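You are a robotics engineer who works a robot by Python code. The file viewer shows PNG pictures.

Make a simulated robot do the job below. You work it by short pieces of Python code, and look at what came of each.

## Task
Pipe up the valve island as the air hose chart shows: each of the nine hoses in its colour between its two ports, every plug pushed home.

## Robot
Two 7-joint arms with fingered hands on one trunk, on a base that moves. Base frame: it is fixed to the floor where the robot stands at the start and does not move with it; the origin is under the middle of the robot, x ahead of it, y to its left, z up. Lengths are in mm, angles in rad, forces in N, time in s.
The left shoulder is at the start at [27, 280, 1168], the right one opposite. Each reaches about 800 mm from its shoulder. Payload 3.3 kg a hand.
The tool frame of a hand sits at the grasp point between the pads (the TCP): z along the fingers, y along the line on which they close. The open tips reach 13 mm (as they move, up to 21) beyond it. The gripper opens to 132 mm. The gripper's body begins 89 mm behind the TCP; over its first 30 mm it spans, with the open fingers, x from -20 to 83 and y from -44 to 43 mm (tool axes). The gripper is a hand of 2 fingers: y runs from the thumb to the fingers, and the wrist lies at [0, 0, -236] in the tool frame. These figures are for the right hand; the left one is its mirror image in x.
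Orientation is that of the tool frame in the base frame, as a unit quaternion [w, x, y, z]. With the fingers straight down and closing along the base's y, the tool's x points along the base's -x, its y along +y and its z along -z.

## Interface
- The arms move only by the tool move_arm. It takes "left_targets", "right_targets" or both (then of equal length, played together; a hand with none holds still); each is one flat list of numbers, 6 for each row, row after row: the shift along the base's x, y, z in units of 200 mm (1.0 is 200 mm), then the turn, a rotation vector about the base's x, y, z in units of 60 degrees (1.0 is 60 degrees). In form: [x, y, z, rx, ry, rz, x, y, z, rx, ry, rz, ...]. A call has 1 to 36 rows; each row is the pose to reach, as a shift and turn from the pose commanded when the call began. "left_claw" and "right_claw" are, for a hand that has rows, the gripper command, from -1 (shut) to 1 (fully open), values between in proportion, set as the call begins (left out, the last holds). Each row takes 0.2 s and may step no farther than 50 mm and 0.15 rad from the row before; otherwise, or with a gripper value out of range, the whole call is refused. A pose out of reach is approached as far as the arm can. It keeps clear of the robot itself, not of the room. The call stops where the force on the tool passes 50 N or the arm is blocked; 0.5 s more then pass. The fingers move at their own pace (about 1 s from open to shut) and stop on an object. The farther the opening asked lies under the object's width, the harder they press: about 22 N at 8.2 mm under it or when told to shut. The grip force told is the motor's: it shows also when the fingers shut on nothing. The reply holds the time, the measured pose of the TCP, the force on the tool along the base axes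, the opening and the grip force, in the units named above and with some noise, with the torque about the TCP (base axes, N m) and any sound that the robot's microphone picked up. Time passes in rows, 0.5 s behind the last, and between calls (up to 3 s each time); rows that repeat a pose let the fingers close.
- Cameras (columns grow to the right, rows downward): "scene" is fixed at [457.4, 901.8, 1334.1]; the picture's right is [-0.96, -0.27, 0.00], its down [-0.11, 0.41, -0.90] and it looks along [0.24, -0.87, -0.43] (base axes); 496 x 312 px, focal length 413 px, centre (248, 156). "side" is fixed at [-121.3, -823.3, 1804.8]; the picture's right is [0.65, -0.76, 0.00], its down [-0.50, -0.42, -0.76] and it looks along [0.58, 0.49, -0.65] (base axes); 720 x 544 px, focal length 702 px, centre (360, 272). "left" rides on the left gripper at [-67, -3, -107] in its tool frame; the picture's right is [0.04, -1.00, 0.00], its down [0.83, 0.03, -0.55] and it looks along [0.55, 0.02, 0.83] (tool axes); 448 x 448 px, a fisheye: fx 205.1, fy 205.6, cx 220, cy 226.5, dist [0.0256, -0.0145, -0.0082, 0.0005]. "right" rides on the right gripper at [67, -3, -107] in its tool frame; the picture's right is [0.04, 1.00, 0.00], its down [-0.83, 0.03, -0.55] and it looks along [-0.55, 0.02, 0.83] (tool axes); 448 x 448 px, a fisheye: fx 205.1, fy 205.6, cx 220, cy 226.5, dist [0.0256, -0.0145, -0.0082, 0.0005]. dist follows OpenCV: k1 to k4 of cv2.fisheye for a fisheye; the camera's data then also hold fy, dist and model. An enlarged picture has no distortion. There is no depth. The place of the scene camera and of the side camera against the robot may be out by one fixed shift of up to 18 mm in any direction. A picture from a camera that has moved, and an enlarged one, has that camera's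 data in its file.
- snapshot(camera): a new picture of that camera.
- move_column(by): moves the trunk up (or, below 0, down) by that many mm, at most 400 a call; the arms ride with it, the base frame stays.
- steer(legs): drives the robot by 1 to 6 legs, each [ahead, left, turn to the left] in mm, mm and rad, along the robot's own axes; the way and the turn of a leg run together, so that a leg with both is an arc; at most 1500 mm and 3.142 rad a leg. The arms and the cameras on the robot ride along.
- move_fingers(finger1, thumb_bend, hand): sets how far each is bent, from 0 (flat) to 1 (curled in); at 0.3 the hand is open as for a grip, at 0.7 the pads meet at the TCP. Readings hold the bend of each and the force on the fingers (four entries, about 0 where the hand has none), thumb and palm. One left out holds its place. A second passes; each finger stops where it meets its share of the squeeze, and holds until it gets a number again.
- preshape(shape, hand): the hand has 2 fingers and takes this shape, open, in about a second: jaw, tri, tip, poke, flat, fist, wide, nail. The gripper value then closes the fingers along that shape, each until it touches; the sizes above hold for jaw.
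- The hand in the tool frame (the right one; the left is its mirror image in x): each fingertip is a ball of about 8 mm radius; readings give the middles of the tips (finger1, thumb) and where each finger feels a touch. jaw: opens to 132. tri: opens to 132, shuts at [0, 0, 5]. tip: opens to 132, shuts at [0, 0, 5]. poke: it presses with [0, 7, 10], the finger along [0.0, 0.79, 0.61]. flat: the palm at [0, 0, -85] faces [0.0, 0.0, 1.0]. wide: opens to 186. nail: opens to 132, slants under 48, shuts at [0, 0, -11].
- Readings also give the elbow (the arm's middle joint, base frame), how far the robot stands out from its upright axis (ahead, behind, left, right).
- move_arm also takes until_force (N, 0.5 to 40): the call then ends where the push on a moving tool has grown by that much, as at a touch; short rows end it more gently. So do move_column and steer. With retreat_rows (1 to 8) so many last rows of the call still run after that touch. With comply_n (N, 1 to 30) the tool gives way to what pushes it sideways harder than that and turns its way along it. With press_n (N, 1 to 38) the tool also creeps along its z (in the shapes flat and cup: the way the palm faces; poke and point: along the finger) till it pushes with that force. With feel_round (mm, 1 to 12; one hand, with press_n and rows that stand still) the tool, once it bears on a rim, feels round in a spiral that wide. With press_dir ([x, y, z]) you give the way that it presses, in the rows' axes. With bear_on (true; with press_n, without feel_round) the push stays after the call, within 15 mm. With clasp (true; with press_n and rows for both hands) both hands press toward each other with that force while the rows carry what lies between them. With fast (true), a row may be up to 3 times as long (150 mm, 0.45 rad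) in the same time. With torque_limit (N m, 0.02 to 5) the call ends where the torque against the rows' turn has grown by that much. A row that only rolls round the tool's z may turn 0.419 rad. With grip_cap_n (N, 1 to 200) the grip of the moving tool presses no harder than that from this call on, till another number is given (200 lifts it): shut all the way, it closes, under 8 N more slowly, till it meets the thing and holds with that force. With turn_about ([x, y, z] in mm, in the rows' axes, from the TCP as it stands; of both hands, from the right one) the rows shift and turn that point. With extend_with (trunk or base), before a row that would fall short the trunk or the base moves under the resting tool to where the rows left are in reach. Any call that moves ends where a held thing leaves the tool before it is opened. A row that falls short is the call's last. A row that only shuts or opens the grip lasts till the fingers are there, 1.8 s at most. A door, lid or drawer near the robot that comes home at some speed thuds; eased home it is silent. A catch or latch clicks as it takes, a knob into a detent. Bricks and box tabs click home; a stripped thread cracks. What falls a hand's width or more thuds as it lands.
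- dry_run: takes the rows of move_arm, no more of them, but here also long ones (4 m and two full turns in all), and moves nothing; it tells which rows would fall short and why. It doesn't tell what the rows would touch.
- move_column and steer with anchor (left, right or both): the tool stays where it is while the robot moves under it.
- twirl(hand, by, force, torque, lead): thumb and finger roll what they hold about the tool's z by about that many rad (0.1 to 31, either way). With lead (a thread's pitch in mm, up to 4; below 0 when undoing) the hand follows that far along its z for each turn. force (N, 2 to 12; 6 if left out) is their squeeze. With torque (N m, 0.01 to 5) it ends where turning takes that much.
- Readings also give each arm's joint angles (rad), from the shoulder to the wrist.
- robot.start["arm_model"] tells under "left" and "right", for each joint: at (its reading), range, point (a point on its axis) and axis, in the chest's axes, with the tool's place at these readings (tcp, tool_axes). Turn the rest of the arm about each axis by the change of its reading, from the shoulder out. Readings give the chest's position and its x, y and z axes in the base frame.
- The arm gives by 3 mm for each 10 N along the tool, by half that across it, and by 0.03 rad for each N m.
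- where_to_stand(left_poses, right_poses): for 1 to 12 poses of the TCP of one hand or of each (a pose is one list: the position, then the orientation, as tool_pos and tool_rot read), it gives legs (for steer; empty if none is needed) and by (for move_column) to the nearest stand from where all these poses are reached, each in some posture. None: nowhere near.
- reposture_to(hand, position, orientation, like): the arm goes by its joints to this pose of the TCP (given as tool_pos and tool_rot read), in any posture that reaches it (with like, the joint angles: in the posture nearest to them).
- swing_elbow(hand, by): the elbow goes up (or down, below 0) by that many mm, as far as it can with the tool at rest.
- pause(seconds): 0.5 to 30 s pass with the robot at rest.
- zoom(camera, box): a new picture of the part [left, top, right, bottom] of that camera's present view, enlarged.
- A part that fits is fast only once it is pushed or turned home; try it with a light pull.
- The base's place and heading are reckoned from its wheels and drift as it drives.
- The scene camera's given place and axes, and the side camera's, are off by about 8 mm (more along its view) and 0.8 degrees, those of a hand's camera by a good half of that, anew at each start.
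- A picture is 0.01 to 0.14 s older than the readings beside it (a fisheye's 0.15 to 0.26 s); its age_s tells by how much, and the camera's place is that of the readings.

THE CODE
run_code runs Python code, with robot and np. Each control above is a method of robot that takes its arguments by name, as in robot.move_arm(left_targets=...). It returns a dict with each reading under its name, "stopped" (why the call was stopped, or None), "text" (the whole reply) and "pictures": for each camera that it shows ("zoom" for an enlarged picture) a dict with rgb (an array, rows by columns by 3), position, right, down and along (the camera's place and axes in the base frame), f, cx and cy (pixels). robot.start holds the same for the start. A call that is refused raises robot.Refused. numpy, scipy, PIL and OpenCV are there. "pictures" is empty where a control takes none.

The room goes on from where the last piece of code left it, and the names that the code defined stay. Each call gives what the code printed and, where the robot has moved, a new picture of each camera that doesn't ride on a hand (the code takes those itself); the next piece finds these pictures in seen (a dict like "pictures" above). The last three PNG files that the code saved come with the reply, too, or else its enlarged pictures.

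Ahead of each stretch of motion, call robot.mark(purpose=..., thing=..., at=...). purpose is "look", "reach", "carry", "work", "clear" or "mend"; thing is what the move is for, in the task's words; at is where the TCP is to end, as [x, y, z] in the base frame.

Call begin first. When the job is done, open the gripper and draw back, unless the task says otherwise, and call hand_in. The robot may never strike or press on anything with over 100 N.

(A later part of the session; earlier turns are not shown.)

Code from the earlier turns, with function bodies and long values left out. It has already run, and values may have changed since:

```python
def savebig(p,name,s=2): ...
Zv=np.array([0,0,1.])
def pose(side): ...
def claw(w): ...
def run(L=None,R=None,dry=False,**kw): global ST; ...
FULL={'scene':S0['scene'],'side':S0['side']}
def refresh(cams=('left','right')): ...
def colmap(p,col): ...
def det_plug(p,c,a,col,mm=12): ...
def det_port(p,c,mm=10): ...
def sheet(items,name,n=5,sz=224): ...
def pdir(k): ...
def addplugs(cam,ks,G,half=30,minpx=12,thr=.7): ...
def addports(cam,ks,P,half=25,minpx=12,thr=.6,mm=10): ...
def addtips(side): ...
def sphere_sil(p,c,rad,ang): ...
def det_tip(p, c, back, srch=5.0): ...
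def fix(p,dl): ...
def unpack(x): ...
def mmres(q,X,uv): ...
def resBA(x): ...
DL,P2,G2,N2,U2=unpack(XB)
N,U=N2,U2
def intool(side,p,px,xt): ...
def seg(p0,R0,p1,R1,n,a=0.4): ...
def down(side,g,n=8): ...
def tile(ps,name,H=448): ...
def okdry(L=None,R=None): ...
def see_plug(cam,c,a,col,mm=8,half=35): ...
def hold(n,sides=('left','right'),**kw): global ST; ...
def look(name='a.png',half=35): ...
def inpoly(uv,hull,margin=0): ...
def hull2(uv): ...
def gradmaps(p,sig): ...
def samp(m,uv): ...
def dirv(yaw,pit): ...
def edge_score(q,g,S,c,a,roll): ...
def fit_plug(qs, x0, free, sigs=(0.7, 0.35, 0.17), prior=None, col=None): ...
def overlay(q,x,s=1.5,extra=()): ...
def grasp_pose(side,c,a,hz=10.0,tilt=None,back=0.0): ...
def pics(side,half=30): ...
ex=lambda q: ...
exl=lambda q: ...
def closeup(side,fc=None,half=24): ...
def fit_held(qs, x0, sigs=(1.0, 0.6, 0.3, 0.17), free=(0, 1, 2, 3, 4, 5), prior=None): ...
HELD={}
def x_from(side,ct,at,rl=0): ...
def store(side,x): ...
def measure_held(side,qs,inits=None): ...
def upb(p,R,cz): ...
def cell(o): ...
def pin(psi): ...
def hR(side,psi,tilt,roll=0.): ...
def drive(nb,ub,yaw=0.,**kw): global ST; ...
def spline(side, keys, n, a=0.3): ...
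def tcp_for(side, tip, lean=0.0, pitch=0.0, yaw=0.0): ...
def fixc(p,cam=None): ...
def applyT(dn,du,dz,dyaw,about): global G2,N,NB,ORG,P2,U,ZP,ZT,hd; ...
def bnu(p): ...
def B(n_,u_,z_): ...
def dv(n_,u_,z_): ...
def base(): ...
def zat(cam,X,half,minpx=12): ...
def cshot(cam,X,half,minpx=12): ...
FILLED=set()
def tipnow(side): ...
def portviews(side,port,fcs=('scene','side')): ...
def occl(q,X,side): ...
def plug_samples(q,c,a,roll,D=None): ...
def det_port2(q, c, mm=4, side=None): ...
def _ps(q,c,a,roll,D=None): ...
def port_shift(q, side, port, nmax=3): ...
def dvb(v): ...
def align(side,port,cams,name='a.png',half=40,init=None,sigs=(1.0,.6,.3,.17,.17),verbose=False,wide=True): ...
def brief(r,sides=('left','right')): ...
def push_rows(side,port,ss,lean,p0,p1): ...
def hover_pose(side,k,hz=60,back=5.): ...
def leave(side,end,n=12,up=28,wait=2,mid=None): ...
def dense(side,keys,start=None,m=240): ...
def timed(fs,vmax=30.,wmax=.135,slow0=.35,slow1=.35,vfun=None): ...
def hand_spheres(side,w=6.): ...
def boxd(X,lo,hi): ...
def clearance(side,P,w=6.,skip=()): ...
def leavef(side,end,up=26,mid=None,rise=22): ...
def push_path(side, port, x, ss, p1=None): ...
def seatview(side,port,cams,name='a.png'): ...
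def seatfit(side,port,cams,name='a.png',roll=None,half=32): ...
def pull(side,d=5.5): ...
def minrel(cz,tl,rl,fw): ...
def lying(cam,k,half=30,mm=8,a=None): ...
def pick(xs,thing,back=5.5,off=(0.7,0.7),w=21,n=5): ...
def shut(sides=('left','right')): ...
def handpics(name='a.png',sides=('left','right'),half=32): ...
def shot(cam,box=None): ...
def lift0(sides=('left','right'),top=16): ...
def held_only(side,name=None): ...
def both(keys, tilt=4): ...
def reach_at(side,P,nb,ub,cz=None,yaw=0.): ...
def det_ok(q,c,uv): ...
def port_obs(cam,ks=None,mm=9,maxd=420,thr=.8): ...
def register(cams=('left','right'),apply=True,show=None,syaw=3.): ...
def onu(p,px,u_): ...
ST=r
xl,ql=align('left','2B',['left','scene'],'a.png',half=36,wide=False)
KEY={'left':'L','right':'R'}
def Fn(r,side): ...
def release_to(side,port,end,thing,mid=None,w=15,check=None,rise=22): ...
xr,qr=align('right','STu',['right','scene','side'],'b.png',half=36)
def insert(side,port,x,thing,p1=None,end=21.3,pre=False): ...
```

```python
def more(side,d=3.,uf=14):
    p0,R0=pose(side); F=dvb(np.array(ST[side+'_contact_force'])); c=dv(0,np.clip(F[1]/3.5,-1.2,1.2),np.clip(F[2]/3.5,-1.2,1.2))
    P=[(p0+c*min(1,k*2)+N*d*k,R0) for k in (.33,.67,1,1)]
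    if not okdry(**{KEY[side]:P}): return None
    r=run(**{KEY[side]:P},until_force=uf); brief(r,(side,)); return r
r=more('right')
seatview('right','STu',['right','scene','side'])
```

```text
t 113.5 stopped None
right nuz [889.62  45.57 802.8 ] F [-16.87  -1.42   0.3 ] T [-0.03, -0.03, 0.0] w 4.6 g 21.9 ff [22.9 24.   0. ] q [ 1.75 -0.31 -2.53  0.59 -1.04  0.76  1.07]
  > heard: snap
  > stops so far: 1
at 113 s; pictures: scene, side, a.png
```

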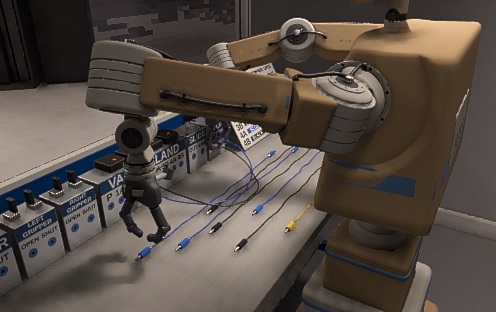

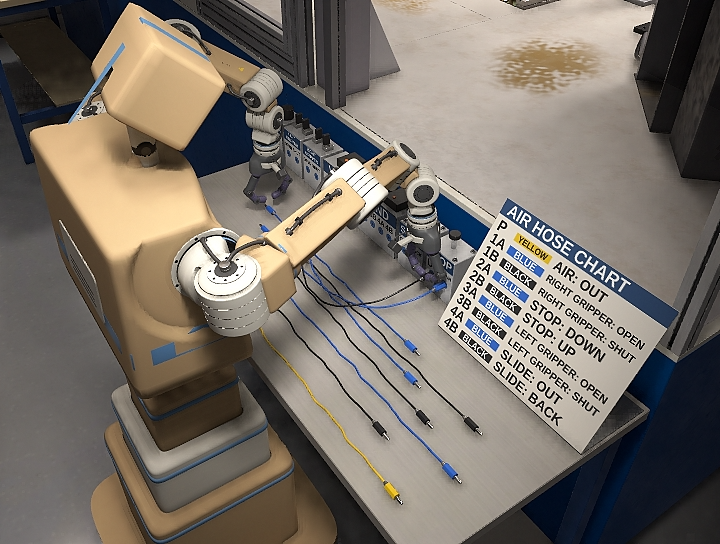

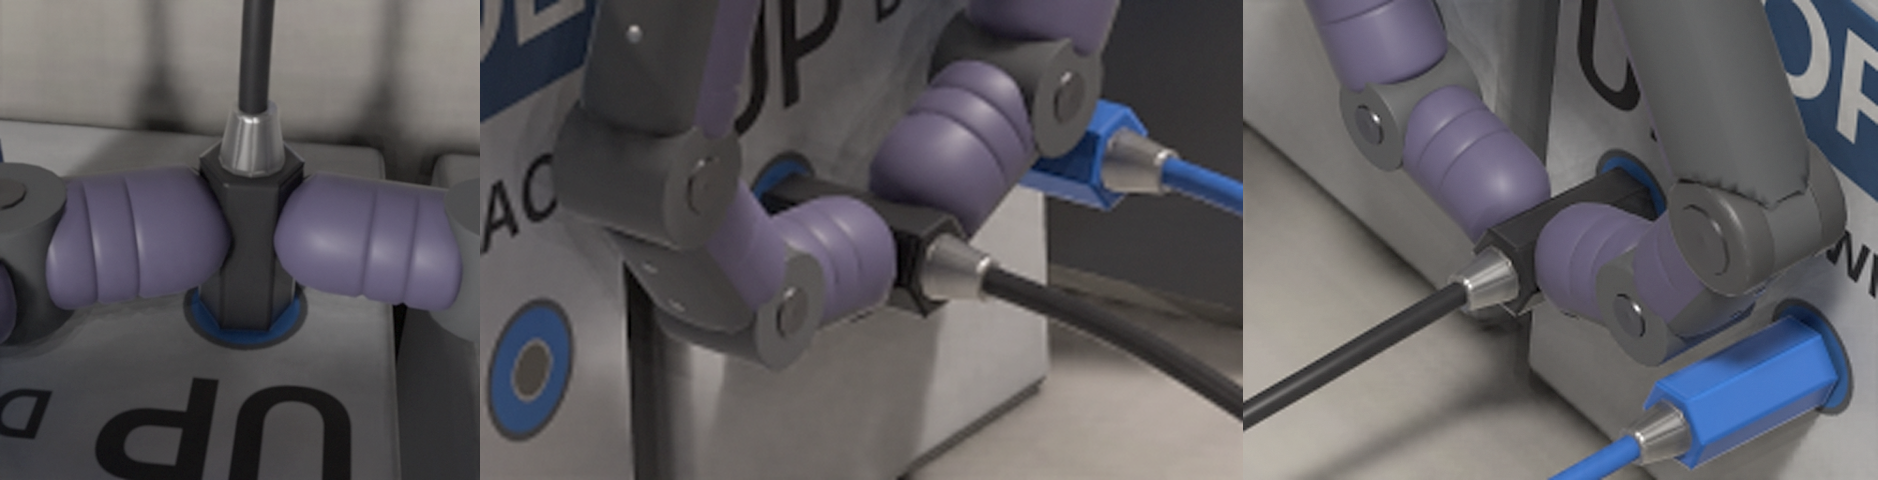

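```python
r=pull('right',(-Fn(ST,'right')+4.5)/2.65)
if Fn(r,'right')>1:
    r=release_to('right','STu',hover_pose('right','3R',50),'black hose plug in STOP UP',mid=B(810,0,852),check=[hover_pose('right','3R',6)])
def overview():
    refresh(); a=shot('scene',[110,120,330,260]); savebig(a,'b.png'); tile([FULL['left'],FULL['right']],'c.png',700)
overview()
xL,qa=lying('left','3L'); xR,qb=lying('right','3R'); tile([overlay(qa,xL),overlay(qb,xR)],'a.png',450)
```

```text
t 114.3 stopped None
right nuz [889.32  45.17 803.1 ] F [ 1.99  1.35 -0.75] T [0.0, 0.04, 0.02] w 4.2 g 22.2 ff [24.  21.8  0. ] q [ 1.77 -0.27 -2.44  0.67 -1.07  0.67  1.06]
  > stops so far: 1
17 {'box': (4.6, 0), 'knob': (19.2, 1), 'plug': (0.4, 1)}
t 120.3 stopped None
right nuz [761.4  -66.46 798.7 ] F [ 0.15 -0.16 -0.2 ] T [0.01, 0.0, 0.04] w 14.7 g 0.0 ff [0. 0. 0.] q [ 1.84  0.41 -2.01  1.73 -1.26  0.13  2.85]
  > stops so far: 1
3L at [761.07 502.45 768.17] moved [-0.53 -1.83  0.  ] yaw 90.3 score 0.5
3R at [765.25 -66.81 768.17] moved [3.49 1.72 0.  ] yaw -89.6 score 0.52
at 120 s; pictures: scene, side, b.png, c.png, a.png
```

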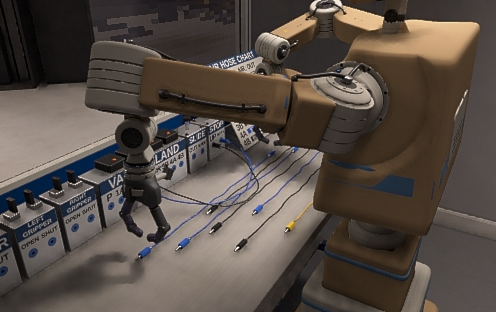

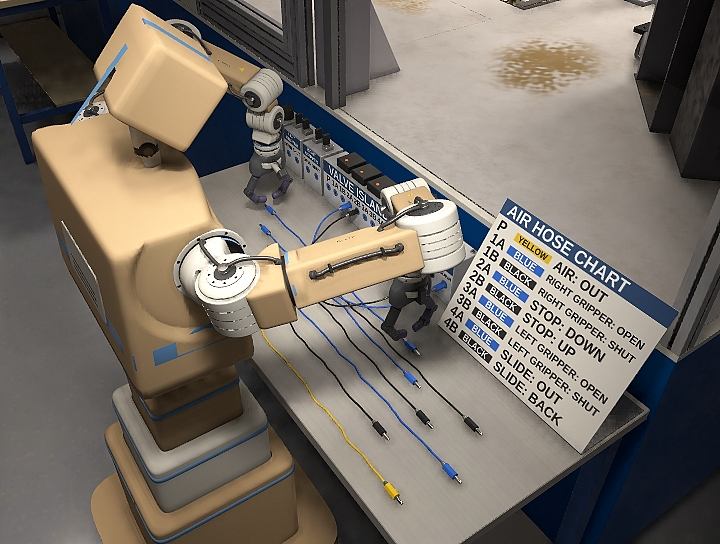

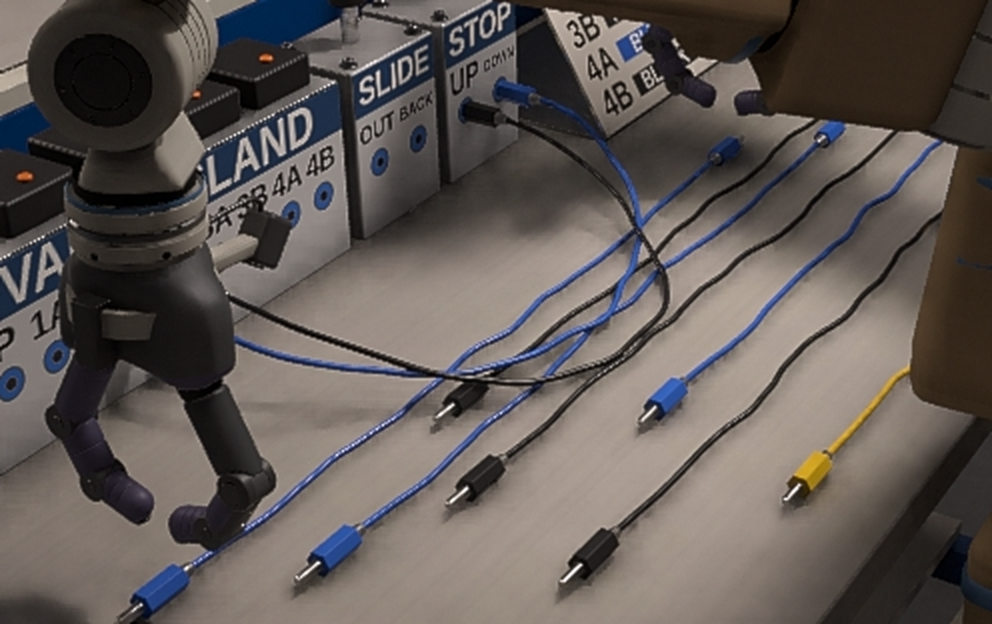

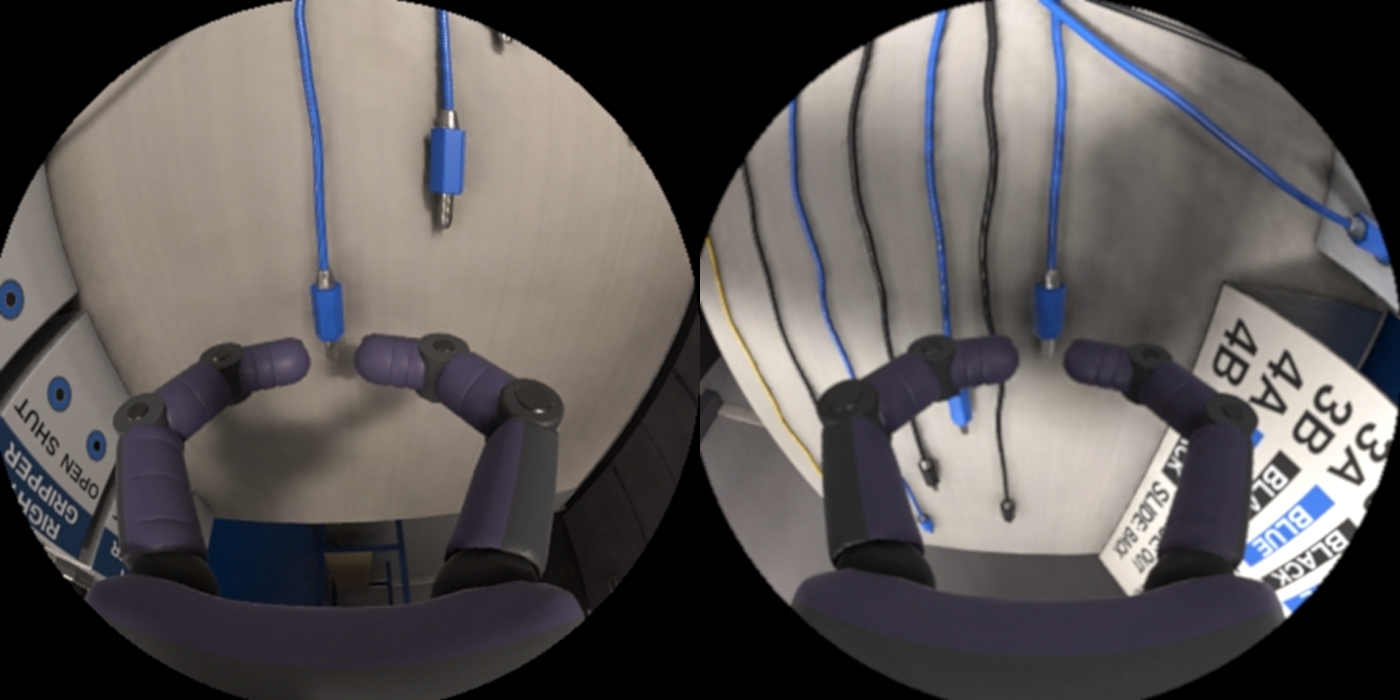

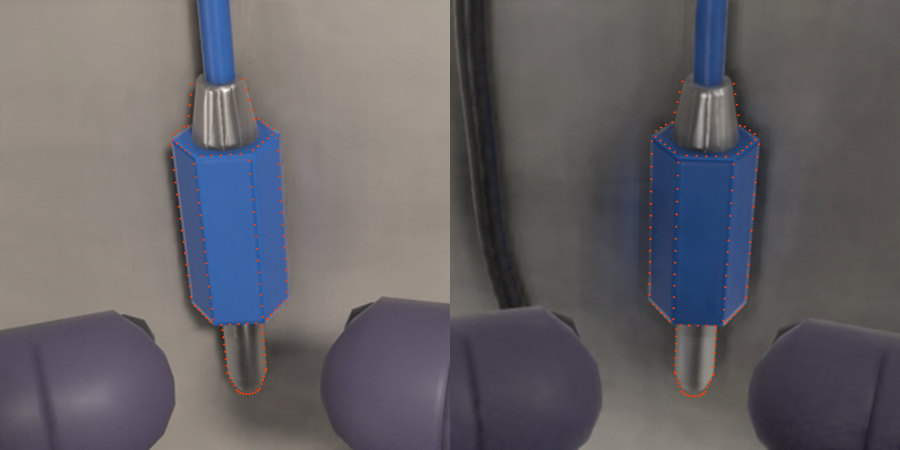

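```python
r=pick({'left':xL,'right':xR},'blue hose for 3A',back=6,off=(0.7,1.2),w=20); handpics()
```

```text
left {}
right {}
left off target [0.22 0.91 1.15]
right off target [-1.31  0.55 -0.65]
t 122.9 stopped None
left nuz [760.9  497.92 756.5 ] F [0.45 0.35 1.67] T [-0.01, -0.01, 0.01] w 20.1 g 0.0 ff [2.  0.6 0. ] q [ 1.8   0.66 -2.16  1.71 -1.14  0.03  2.62]
right nuz [765.98 -62.12 757.4 ] F [ 0.15 -0.01  1.19] T [0.01, 0.0, -0.02] w 18.6 g 0.0 ff [1.5 1.5 0. ] q [ 1.74  0.37 -2.07  1.64 -1.18  0.06  2.81]
  > stops so far: 1
at 123 s; pictures: scene, side, a.png
```

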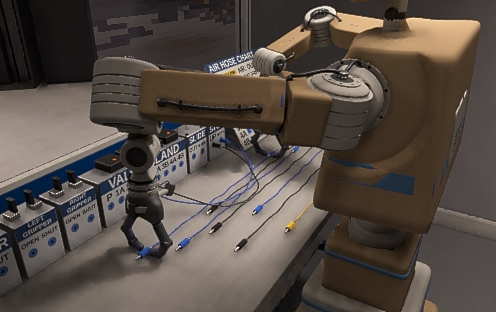

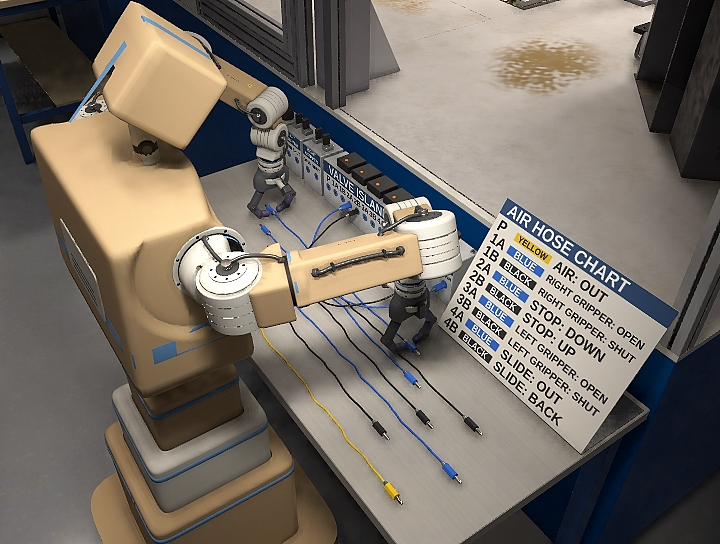

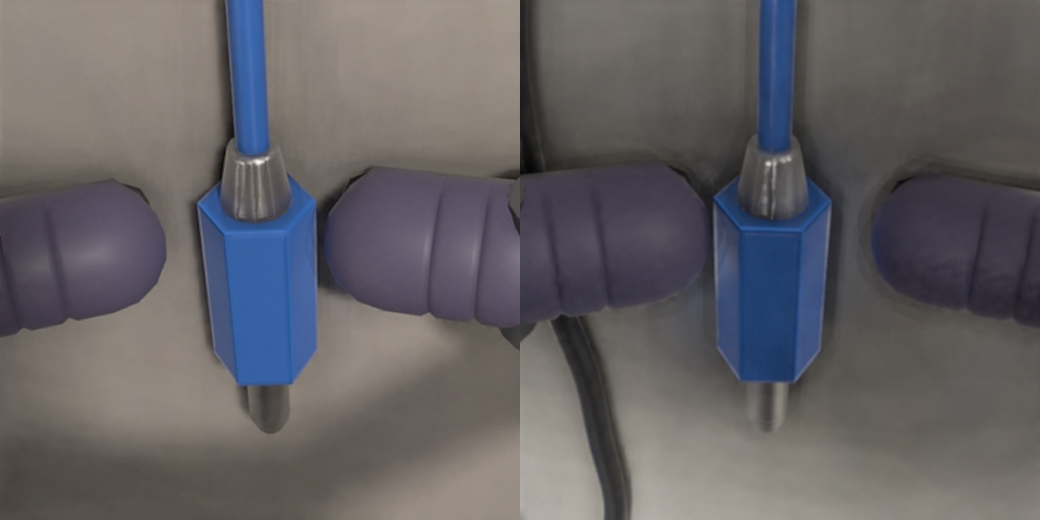

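```python
r=shut()
robot.mark(purpose='carry',thing='blue hose for 3A',at=[float(v) for v in pose('right')[0]+Zv*16])
if min(r['left_grip_width'],r['right_grip_width'])>4: r=lift0()
if min(r['left_grip_width'],r['right_grip_width'])>3 and r['stopped'] is None:
    tile([held_only('left'),held_only('right')],'a.png',450)
    PL,PR=timed(both([(.25,722,215,556,795,80),(.52,664,205,535,838,62),(.76,660,195,480,895,50),(1,690,185,420,950,40)]),vmax=28)
    print(len(PL),clearance('left',PL),clearance('right',PR))
    if okdry(PL,PR):
        robot.mark(purpose='carry',thing='blue hose for 3A',at=[float(v) for v in PR[-1][0]])
        r=run(PL,PR); brief(r)
        a=shot('scene',[100,100,330,260]); savebig(a,'b.png')
```

```text
t 124.4 stopped None
left nuz [760.66 497.64 756.7 ] F [0.44 0.04 2.71] T [-0.01, 0.06, 0.0] w 9.2 g 5.7 ff [8.1 7.3 0. ] q [ 1.8   0.65 -2.16  1.71 -1.14  0.03  2.62]
right nuz [766.09 -61.78 757.5 ] F [ 0.09 -0.24  2.96] T [0.0, 0.01, -0.01] w 9.5 g 4.7 ff [6.1 5.9 0. ] q [ 1.74  0.37 -2.06  1.64 -1.18  0.06  2.81]
  > stops so far: 1
t 126.3 stopped None
left nuz [758.74 494.9  771.  ] F [ 1.15  0.33 -0.3 ] T [0.01, 0.02, 0.0] w 6.3 g 13.0 ff [8.7 8.9 0. ] q [ 1.83  0.67 -2.14  1.75 -1.18  0.04  2.64]
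right nuz [763.47 -60.97 771.5 ] F [-0.34  0.11  0.2 ] T [-0.01, 0.01, -0.01] w 6.4 g 13.5 ff [9.4 9.5 0.1] q [ 1.77  0.38 -2.04  1.67 -1.21  0.08  2.83]
  > stops so far: 1
score 0.53 left in tool: centre [ 5.74 -0.12 -8.28] ahead 5.7 rel tilt 1.8 rel yaw 0.4 roll -1.7 tip [34.73  0.11 -7.38]
score 0.46 right in tool: centre [-6.23 -0.57 -7.81] ahead 6.2 rel tilt 1.3 rel yaw 0.4 roll -1.6 tip [-35.23  -0.36  -7.15]
12 {} {}
t 130.0 stopped None
left nuz [689.14 395.79 952.3 ] F [-0.36 -0.21 -0.6 ] T [0.0, 0.01, 0.03] w 3.1 g 22.6 ff [20.  20.4  0. ] q [ 2.4   0.53 -2.01  2.21 -1.21  0.48  2.32]
right nuz [689.39 -23.4  949.  ] F [ 0.13 -0.8   0.  ] T [-0.04, -0.01, -0.03] w 4.1 g 21.9 ff [21.4 21.   0.1] q [ 2.34  0.41 -1.92  2.15 -1.22  0.48  2.4 ]
  > stops so far: 1
at 130 s; pictures: scene, side, a.png, b.png
```

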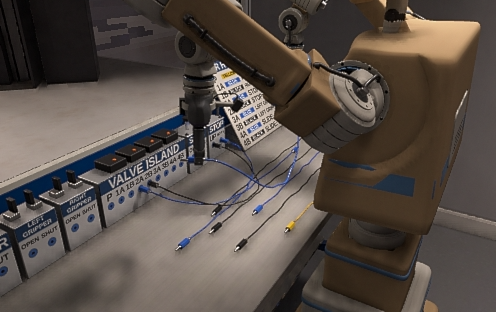

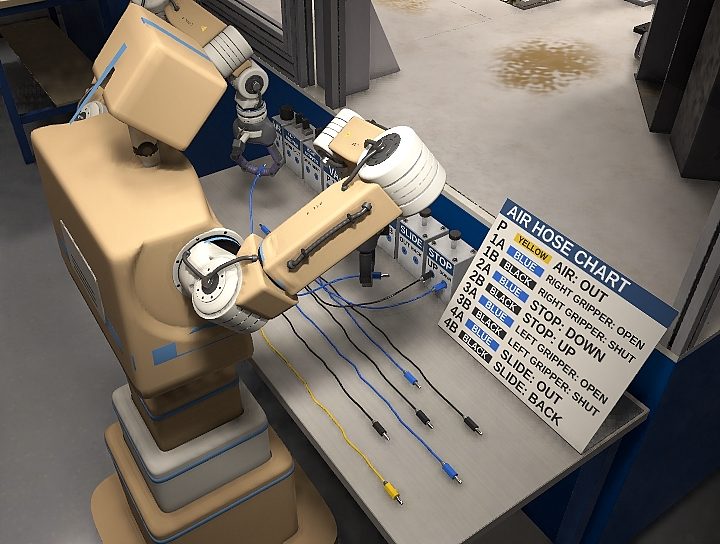

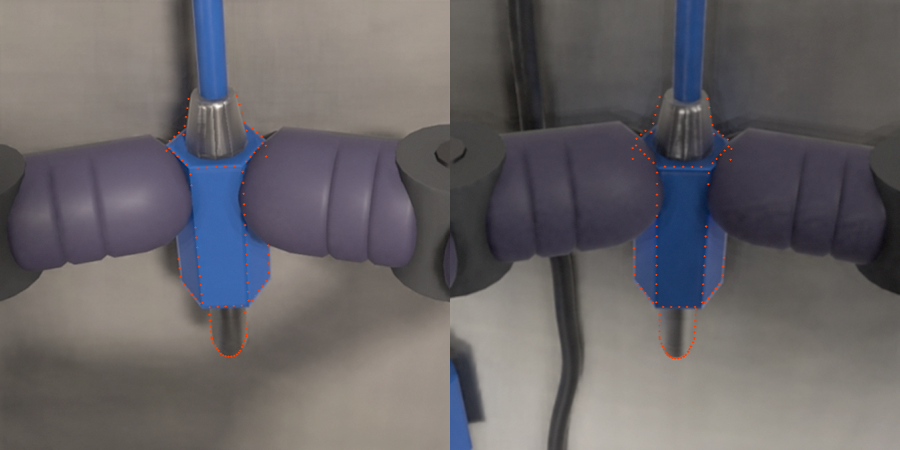

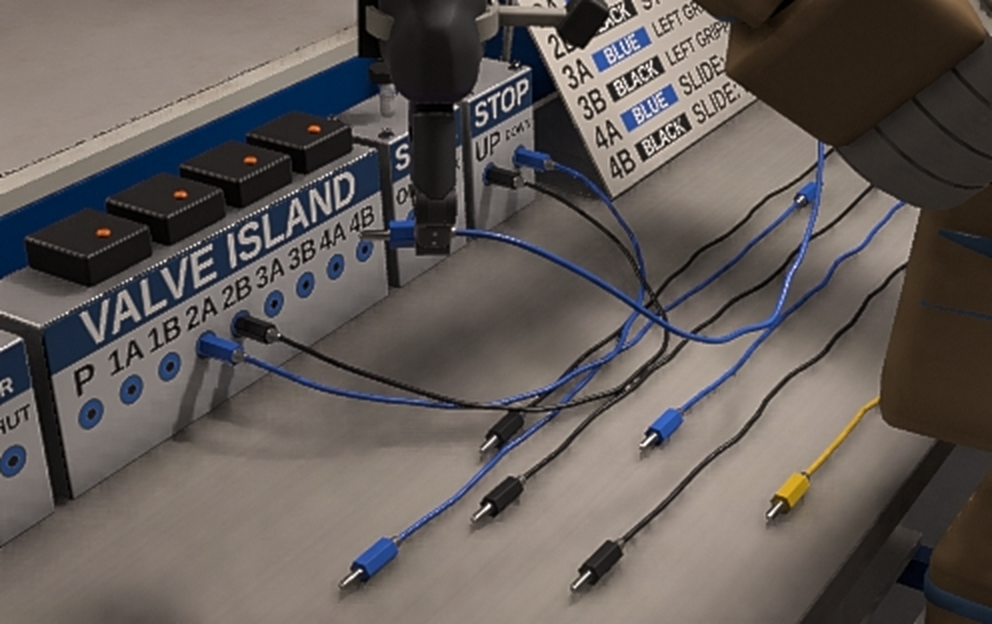

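```python
tile([held_only('left'),held_only('right')],'a.png',450)
robot.mark(purpose='carry',thing='blue hose for 3A',at=[float(v) for v in pose('right')[0]+dv(-2,230,0)])
r=drive(357,395); brief(r); print(base(),bnu(ST['chest position']))
_=register(); print(base())
for lean in (-12,-15,-18):
    P=tcp_for('right',P2['3A']+N*17,lean=lean,pitch=2); print('3A',lean,clearance('right',[P]),clearance('right',[P],15).get('plug'),reach_at('right',P,*base()[:2]))
fL=tcp_for('left',P2['LGo']-N*5,lean=0,pitch=2); fR=tcp_for('right',P2['3A']-N*5,lean=-16,pitch=2)
fl=dense('left',[(.28,B(735,745,945),hR('left',30,4)),(.62,B(795,715,872),hR('left',10,4)),(.86,fL[0]+dv(-16,8,12),fL[1]),(1,*fL)])
fr=dense('right',[(.28,B(735,365,945),hR('right',-28,4,8)),(.62,B(795,350,875),hR('right',-14,4,14)),(.86,fR[0]+dv(-16,4,16),fR[1]),(1,*fR)])
PL,PR=timed([fl,fr],vmax=28,slow1=.2); print(len(PL),clearance('left',PL),clearance('right',PR))
ok=okdry(PL+[(fL[0]+N*28,fL[1])],PR+[(fR[0]+N*28,fR[1])]); print(ok)
```

```text
score 0.52 left in tool: centre [ 5.64 -0.19 -7.11] ahead 5.6 rel tilt 2.3 rel yaw -0.1 roll -0.4 tip [34.62 -0.22 -5.94]
score 0.52 right in tool: centre [-6.25 -0.14 -8.34] ahead 6.3 rel tilt 0.8 rel yaw -0.6 roll 1.3 tip [-35.25  -0.47  -7.95]
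t 132.2 stopped None
left nuz [689.08 627.4  951.4 ] F [-0.37  0.93  0.3 ] T [-0.03, -0.01, 0.01] w 3.1 g 21.8 ff [20.2 20.5  0. ] q [ 2.4   0.53 -2.01  2.21 -1.21  0.47  2.32]
right nuz [689.12 207.12 951.1 ] F [ 0.22  0.69 -0.6 ] T [0.03, 0.0, -0.02] w 4.1 g 22.1 ff [21.4 20.7  0.1] q [ 2.34  0.41 -1.92  2.15 -1.22  0.47  2.4 ]
  > stops so far: 1
(np.float64(358.6), np.float64(401.0), np.float64(-0.62)) [ 372.18  398.32 1124.8 ]
register [('l', 'AIR'), ('l', 'LGo'), ('l', 'RGo'), ('l', 'RGs'), ('l', 'P'), ('l', '1A'), ('r', '1A'), ('r', '1B'), ('r', '3A'), ('r', '3B'), ('r', 'SLo'), ('r', 'SLb')] dn du dz [-0.09  3.27  0.02] yaw deg 0.04 rms 0.25
(np.float64(358.7), np.float64(398.1), np.float64(-0.66))
3A -12 {'box': (-0.2, 0), 'valve': (10.5, 0), 'knob': (18.5, 0), 'plug': (2.6, 0)} (0.9, 0) (0.0, 0.34, 0.7)
3A -15 {'box': (-1.5, 0), 'valve': (10.4, 0), 'knob': (18.4, 0), 'plug': (3.9, 0)} (2.4, 0) (0.0, 0.35, 0.74)
3A -18 {'box': (-2.3, 0), 'valve': (10.3, 0), 'knob': (18.3, 0), 'plug': (5.2, 0)} (3.7, 0) (0.0, 0.37, 0.78)
17 {} {'box': (19.9, 16), 'plug': (9.4, 16)}
True
at 132 s; pictures: scene, side, a.png
```

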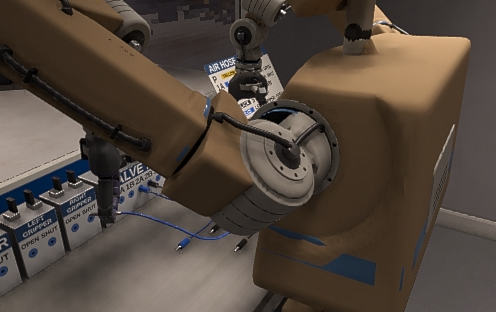

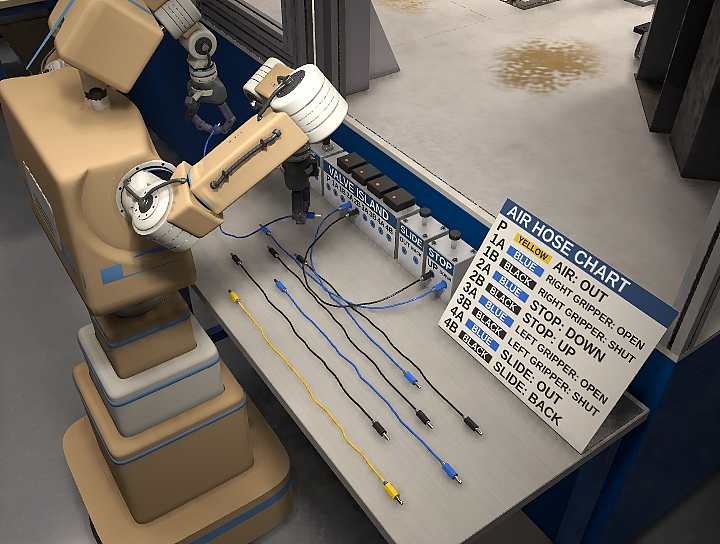

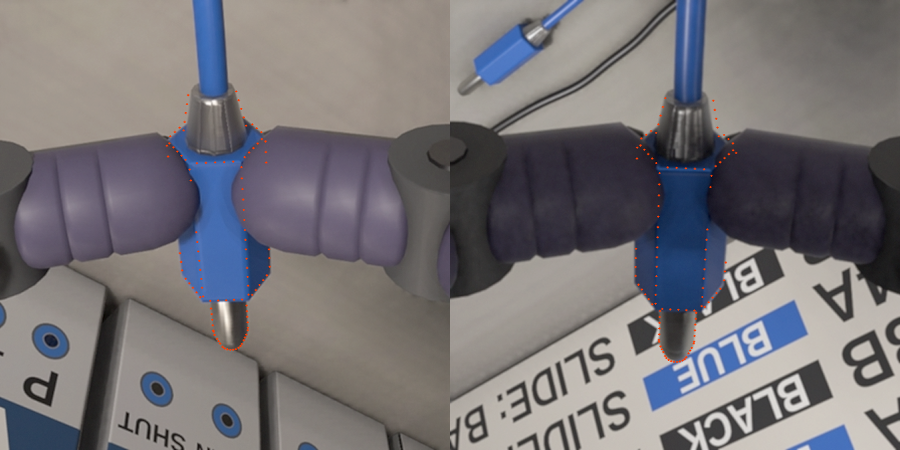

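```python
fL=tcp_for('left',P2['LGo']-N*4.5,lean=0,pitch=2); fR=tcp_for('right',P2['3A']-N*4.5,lean=-14,pitch=3.5)
fl=dense('left',[(.28,B(735,745,945),hR('left',30,4)),(.62,B(795,715,872),hR('left',10,4)),(.86,fL[0]+dv(-16,8,12),fL[1]),(1,*fL)])
fr=dense('right',[(.28,B(735,365,945),hR('right',-28,4,8)),(.62,B(795,350,875),hR('right',-14,4,14)),(.86,fR[0]+dv(-16,4,16),fR[1]),(1,*fR)])
PL,PR=timed([fl,fr],vmax=28,slow1=.2)
if okdry(PL+[(fL[0]+N*28,fL[1])],PR+[(fR[0]+N*28,fR[1])]):
    robot.mark(purpose='carry',thing='blue hose for 3A',at=[float(v) for v in fR[0]])
    r=run(PL,PR); brief(r)
    refresh(); ims=[]
    for s,port in (('left','LGo'),('right','3A')):
        ims.append([overlay(zat(c,P2[port]-N*20,40,10),x_from(s,*HELD[s])) for c in (s,'scene','side')])
    tile(ims[0],'a.png',400); tile(ims[1],'b.png',400)
```

```text
t 136.7 stopped None
left nuz [864.81 654.06 803.2 ] F [-0.43 -0.33 -0.5 ] T [0.0, 0.01, 0.02] w 3.0 g 21.7 ff [20.7 21.   0. ] q [ 1.87  0.35 -2.2   1.29 -1.06  0.3   0.98]
right nuz [864.66 299.04 800.9 ] F [-0.49  0.27 -0.3 ] T [-0.01, 0.0, -0.01] w 4.1 g 21.8 ff [21.7 20.9  0. ] q [ 1.83  0.09 -2.2   1.18 -0.79  0.44  1.22]
  > stops so far: 1
at 137 s; pictures: scene, side, a.png, b.png
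```

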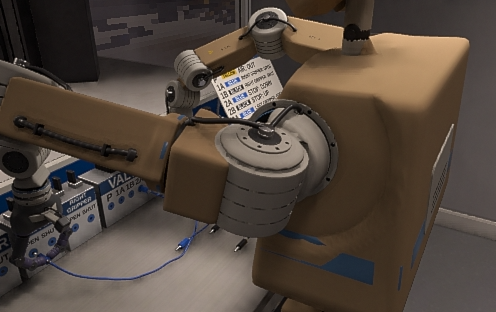

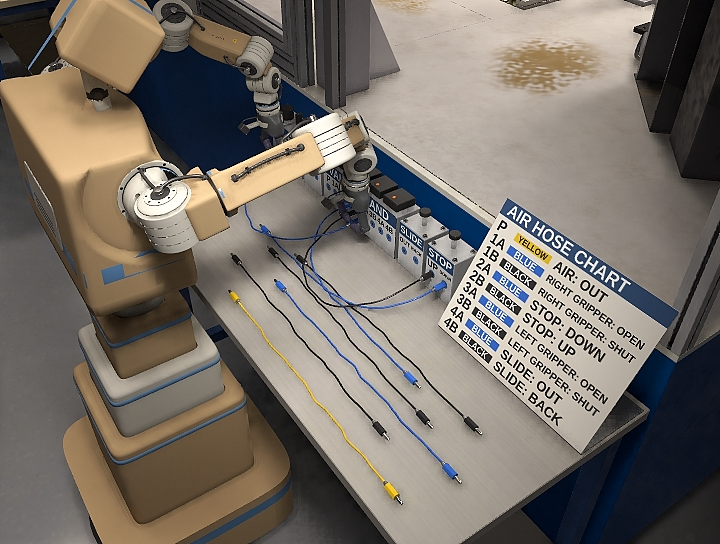

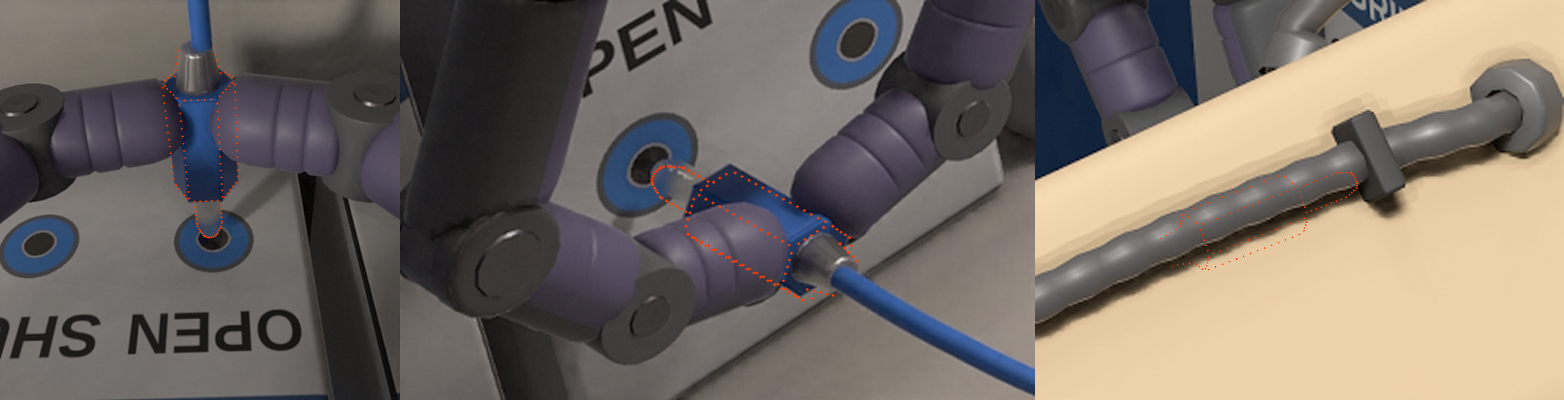

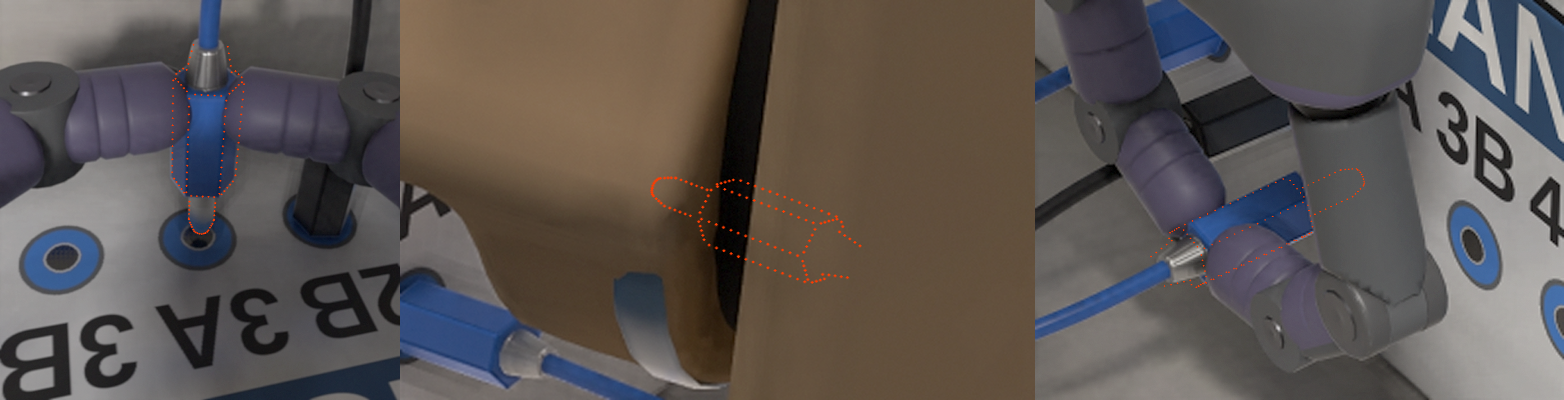

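```python
xl,ql=align('left','LGo',['left','scene'],'a.png',half=36)
xr,qr=align('right','3A',['right','side'],'b.png',half=36)
```

```text
[('left', [('LGo', [1.46, -1.87], 0.63)]), ('scene', [('LGo', [0.26, 0.31], 0.69)])]
    0.478 tip-port [-1.9  -0.81 -0.67] yaw 0.4 pitch 3.5
    0.477 tip-port [-1.89 -0.81 -0.64] yaw 0.5 pitch 3.8
    0.477 tip-port [-1.89 -0.8  -0.63] yaw 0.5 pitch 3.8
left in tool: centre [ 9.22  1.49 -5.59] ahead 9.2 rel tilt 1.1 rel yaw 0.1 roll 3.0 tip [38.22  1.52 -5.05]
[('right', [('3A', [0.01, -1.78], 0.59)]), ('side', [('3B', [0.15, 0.14], 0.69)])]
    0.463 tip-port [-3.52  0.6   0.21] yaw 0.8 pitch 3.8
    0.462 tip-port [-3.51  0.59  0.21] yaw 0.8 pitch 3.8
    0.462 tip-port [-3.52  0.59  0.21] yaw 0.8 pitch 3.8
right in tool: centre [-7.95 -0.35 -9.15] ahead 8.0 rel tilt 0.5 rel yaw -0.0 roll 0.0 tip [-36.95  -0.35  -8.88]
at 137 s; pictures: a.png, b.png
```

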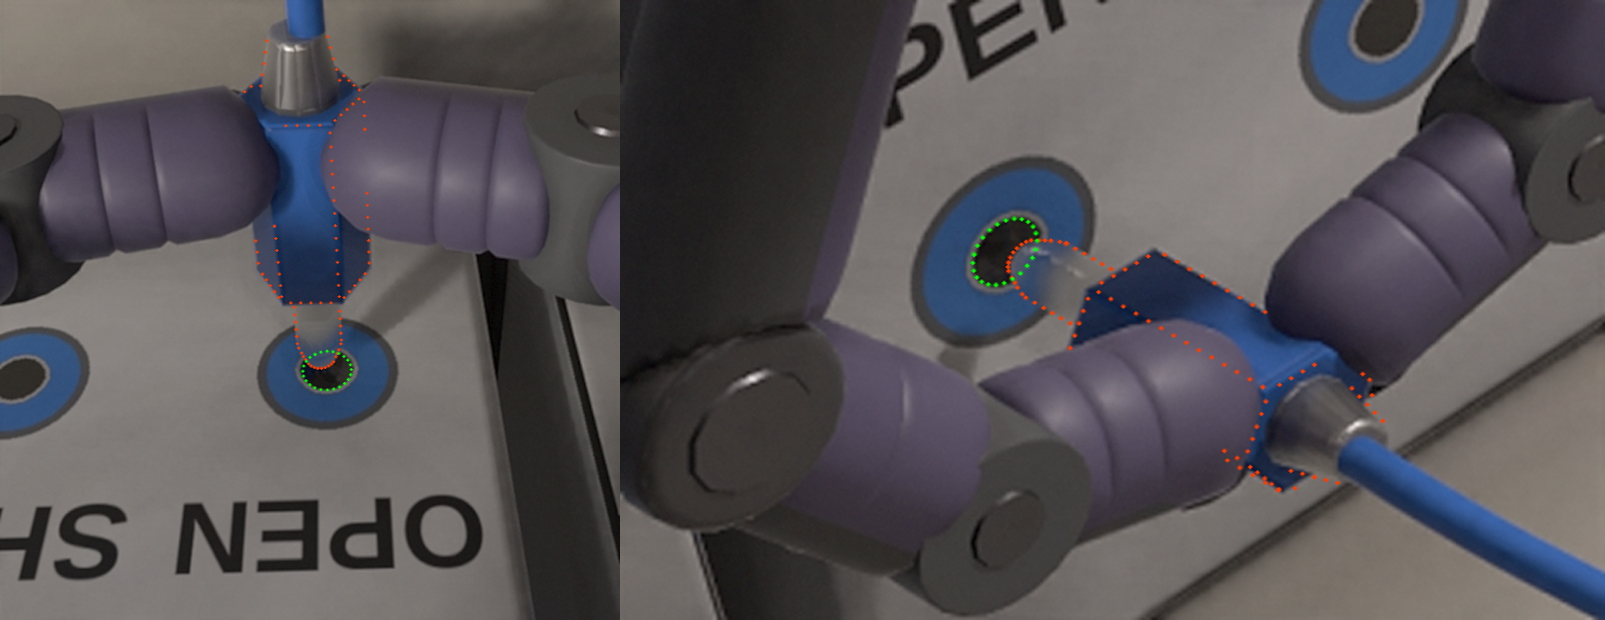

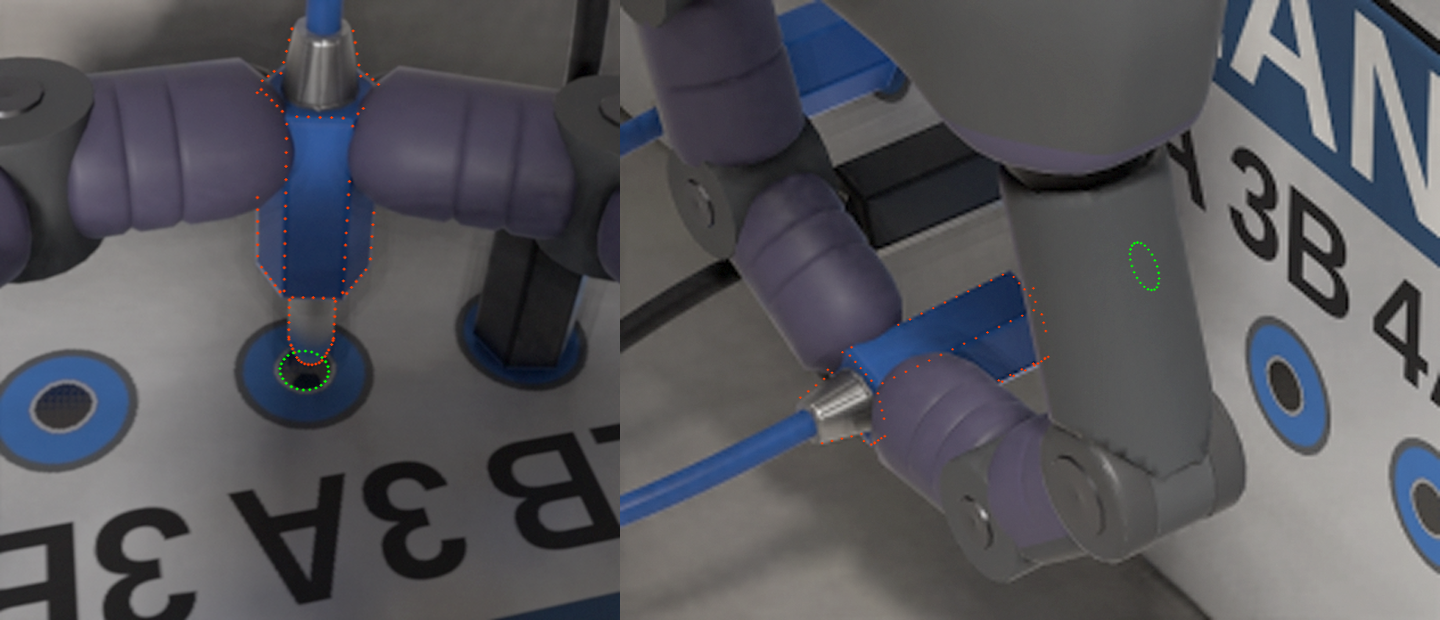

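```python
def insert(side,port,x,thing,p1=None,end=22.5,pre=False):
    s0=(x[:3]+29*dirv(*np.radians(x[3:5]))-P2[port])@N
    ss=([min(-1.5,s0+.3),min(-1.2,s0+.8)] if pre else [-1.2])+[1.5,5]; m=len(ss)
    P=push_path(side,port,x,ss+[8.5,12,15,17.5,20,end],p1)
    print(clearance(side,push_path(side,port,x,[0,0,10,16.5],p1)[2:]))
    if not okdry(**{KEY[side]:P}): return None
    robot.mark(purpose='work',thing=thing,at=[float(v) for v in P[m+2][0]+N])
    r=run(**{KEY[side]:P[:m]},until_force=9); brief(r,(side,))
    if r['stopped'] is not None: return r
    d=pose(side)[0]-P[m-1][0]; dR=pose(side)[1]@P[m-1][1].T
    r=run(**{KEY[side]:[(p+d,dR@R) for p,R in P[m:]]},until_force=27); brief(r,(side,))
    r['snap']='snap' in r['text']
    if r['snap'] and r['stopped'] is None:
        F=-Fn(r,side); r=pull(side,(F+4.5)/2.65); r['snap']=True; r['pull']=Fn(r,side)
    return r
r=insert('left','LGo',xl,'blue hose plug in LEFT GRIPPER OPEN',pre=True)
seatview('left','LGo',['left','scene'])
if r.get('snap'): FILLED.add('LGo'); xr,qr=align('right','3A',['right','side'],'b.png',half=36,wide=False)
```

```text
{'box': (11.2, 1)}
t 137.9 stopped None
left nuz [871.29 654.67 804.2 ] F [-2.15 -2.28 -1.3 ] T [0.03, 0.03, -0.06] w 3.0 g 21.4 ff [22.8 20.4  0.1] q [ 1.85  0.34 -2.18  1.23 -1.09  0.32  0.92]
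  > stops so far: 1
t 139.4 stopped None
left nuz [885.73 654.03 804.5 ] F [-14.78  -1.43   0.1 ] T [-0.02, -0.05, -0.02] w 3.0 g 21.9 ff [22.7 20.3  0.1] q [ 1.83  0.28 -2.21  1.08 -1.09  0.39  0.86]
  > heard: snap
  > stops so far: 1
t 140.3 stopped None
left nuz [885.37 653.83 805.4 ] F [ 4.53 -0.53 -2.3 ] T [-0.01, 0.06, -0.05] w 2.6 g 22.4 ff [22.5 20.9  0. ] q [ 1.84  0.3  -2.19  1.14 -1.09  0.36  0.88]
  > stops so far: 1
[('right', [('3A', [0.01, -1.63], 0.6)]), ('side', [('3B', [0.17, 0.14], 0.69)])]
    0.456 tip-port [-3.23  0.41 -0.1 ] yaw 0.8 pitch 3.5
    0.456 tip-port [-3.23  0.41 -0.11] yaw 0.8 pitch 3.5
    0.456 tip-port [-3.25  0.42 -0.14] yaw 0.9 pitch 3.4
right in tool: centre [-7.79 -0.44 -9.18] ahead 7.8 rel tilt 0.8 rel yaw -0.1 roll 0.0 tip [-36.79  -0.48  -8.8 ]
at 140 s; pictures: scene, side, a.png, b.png
```

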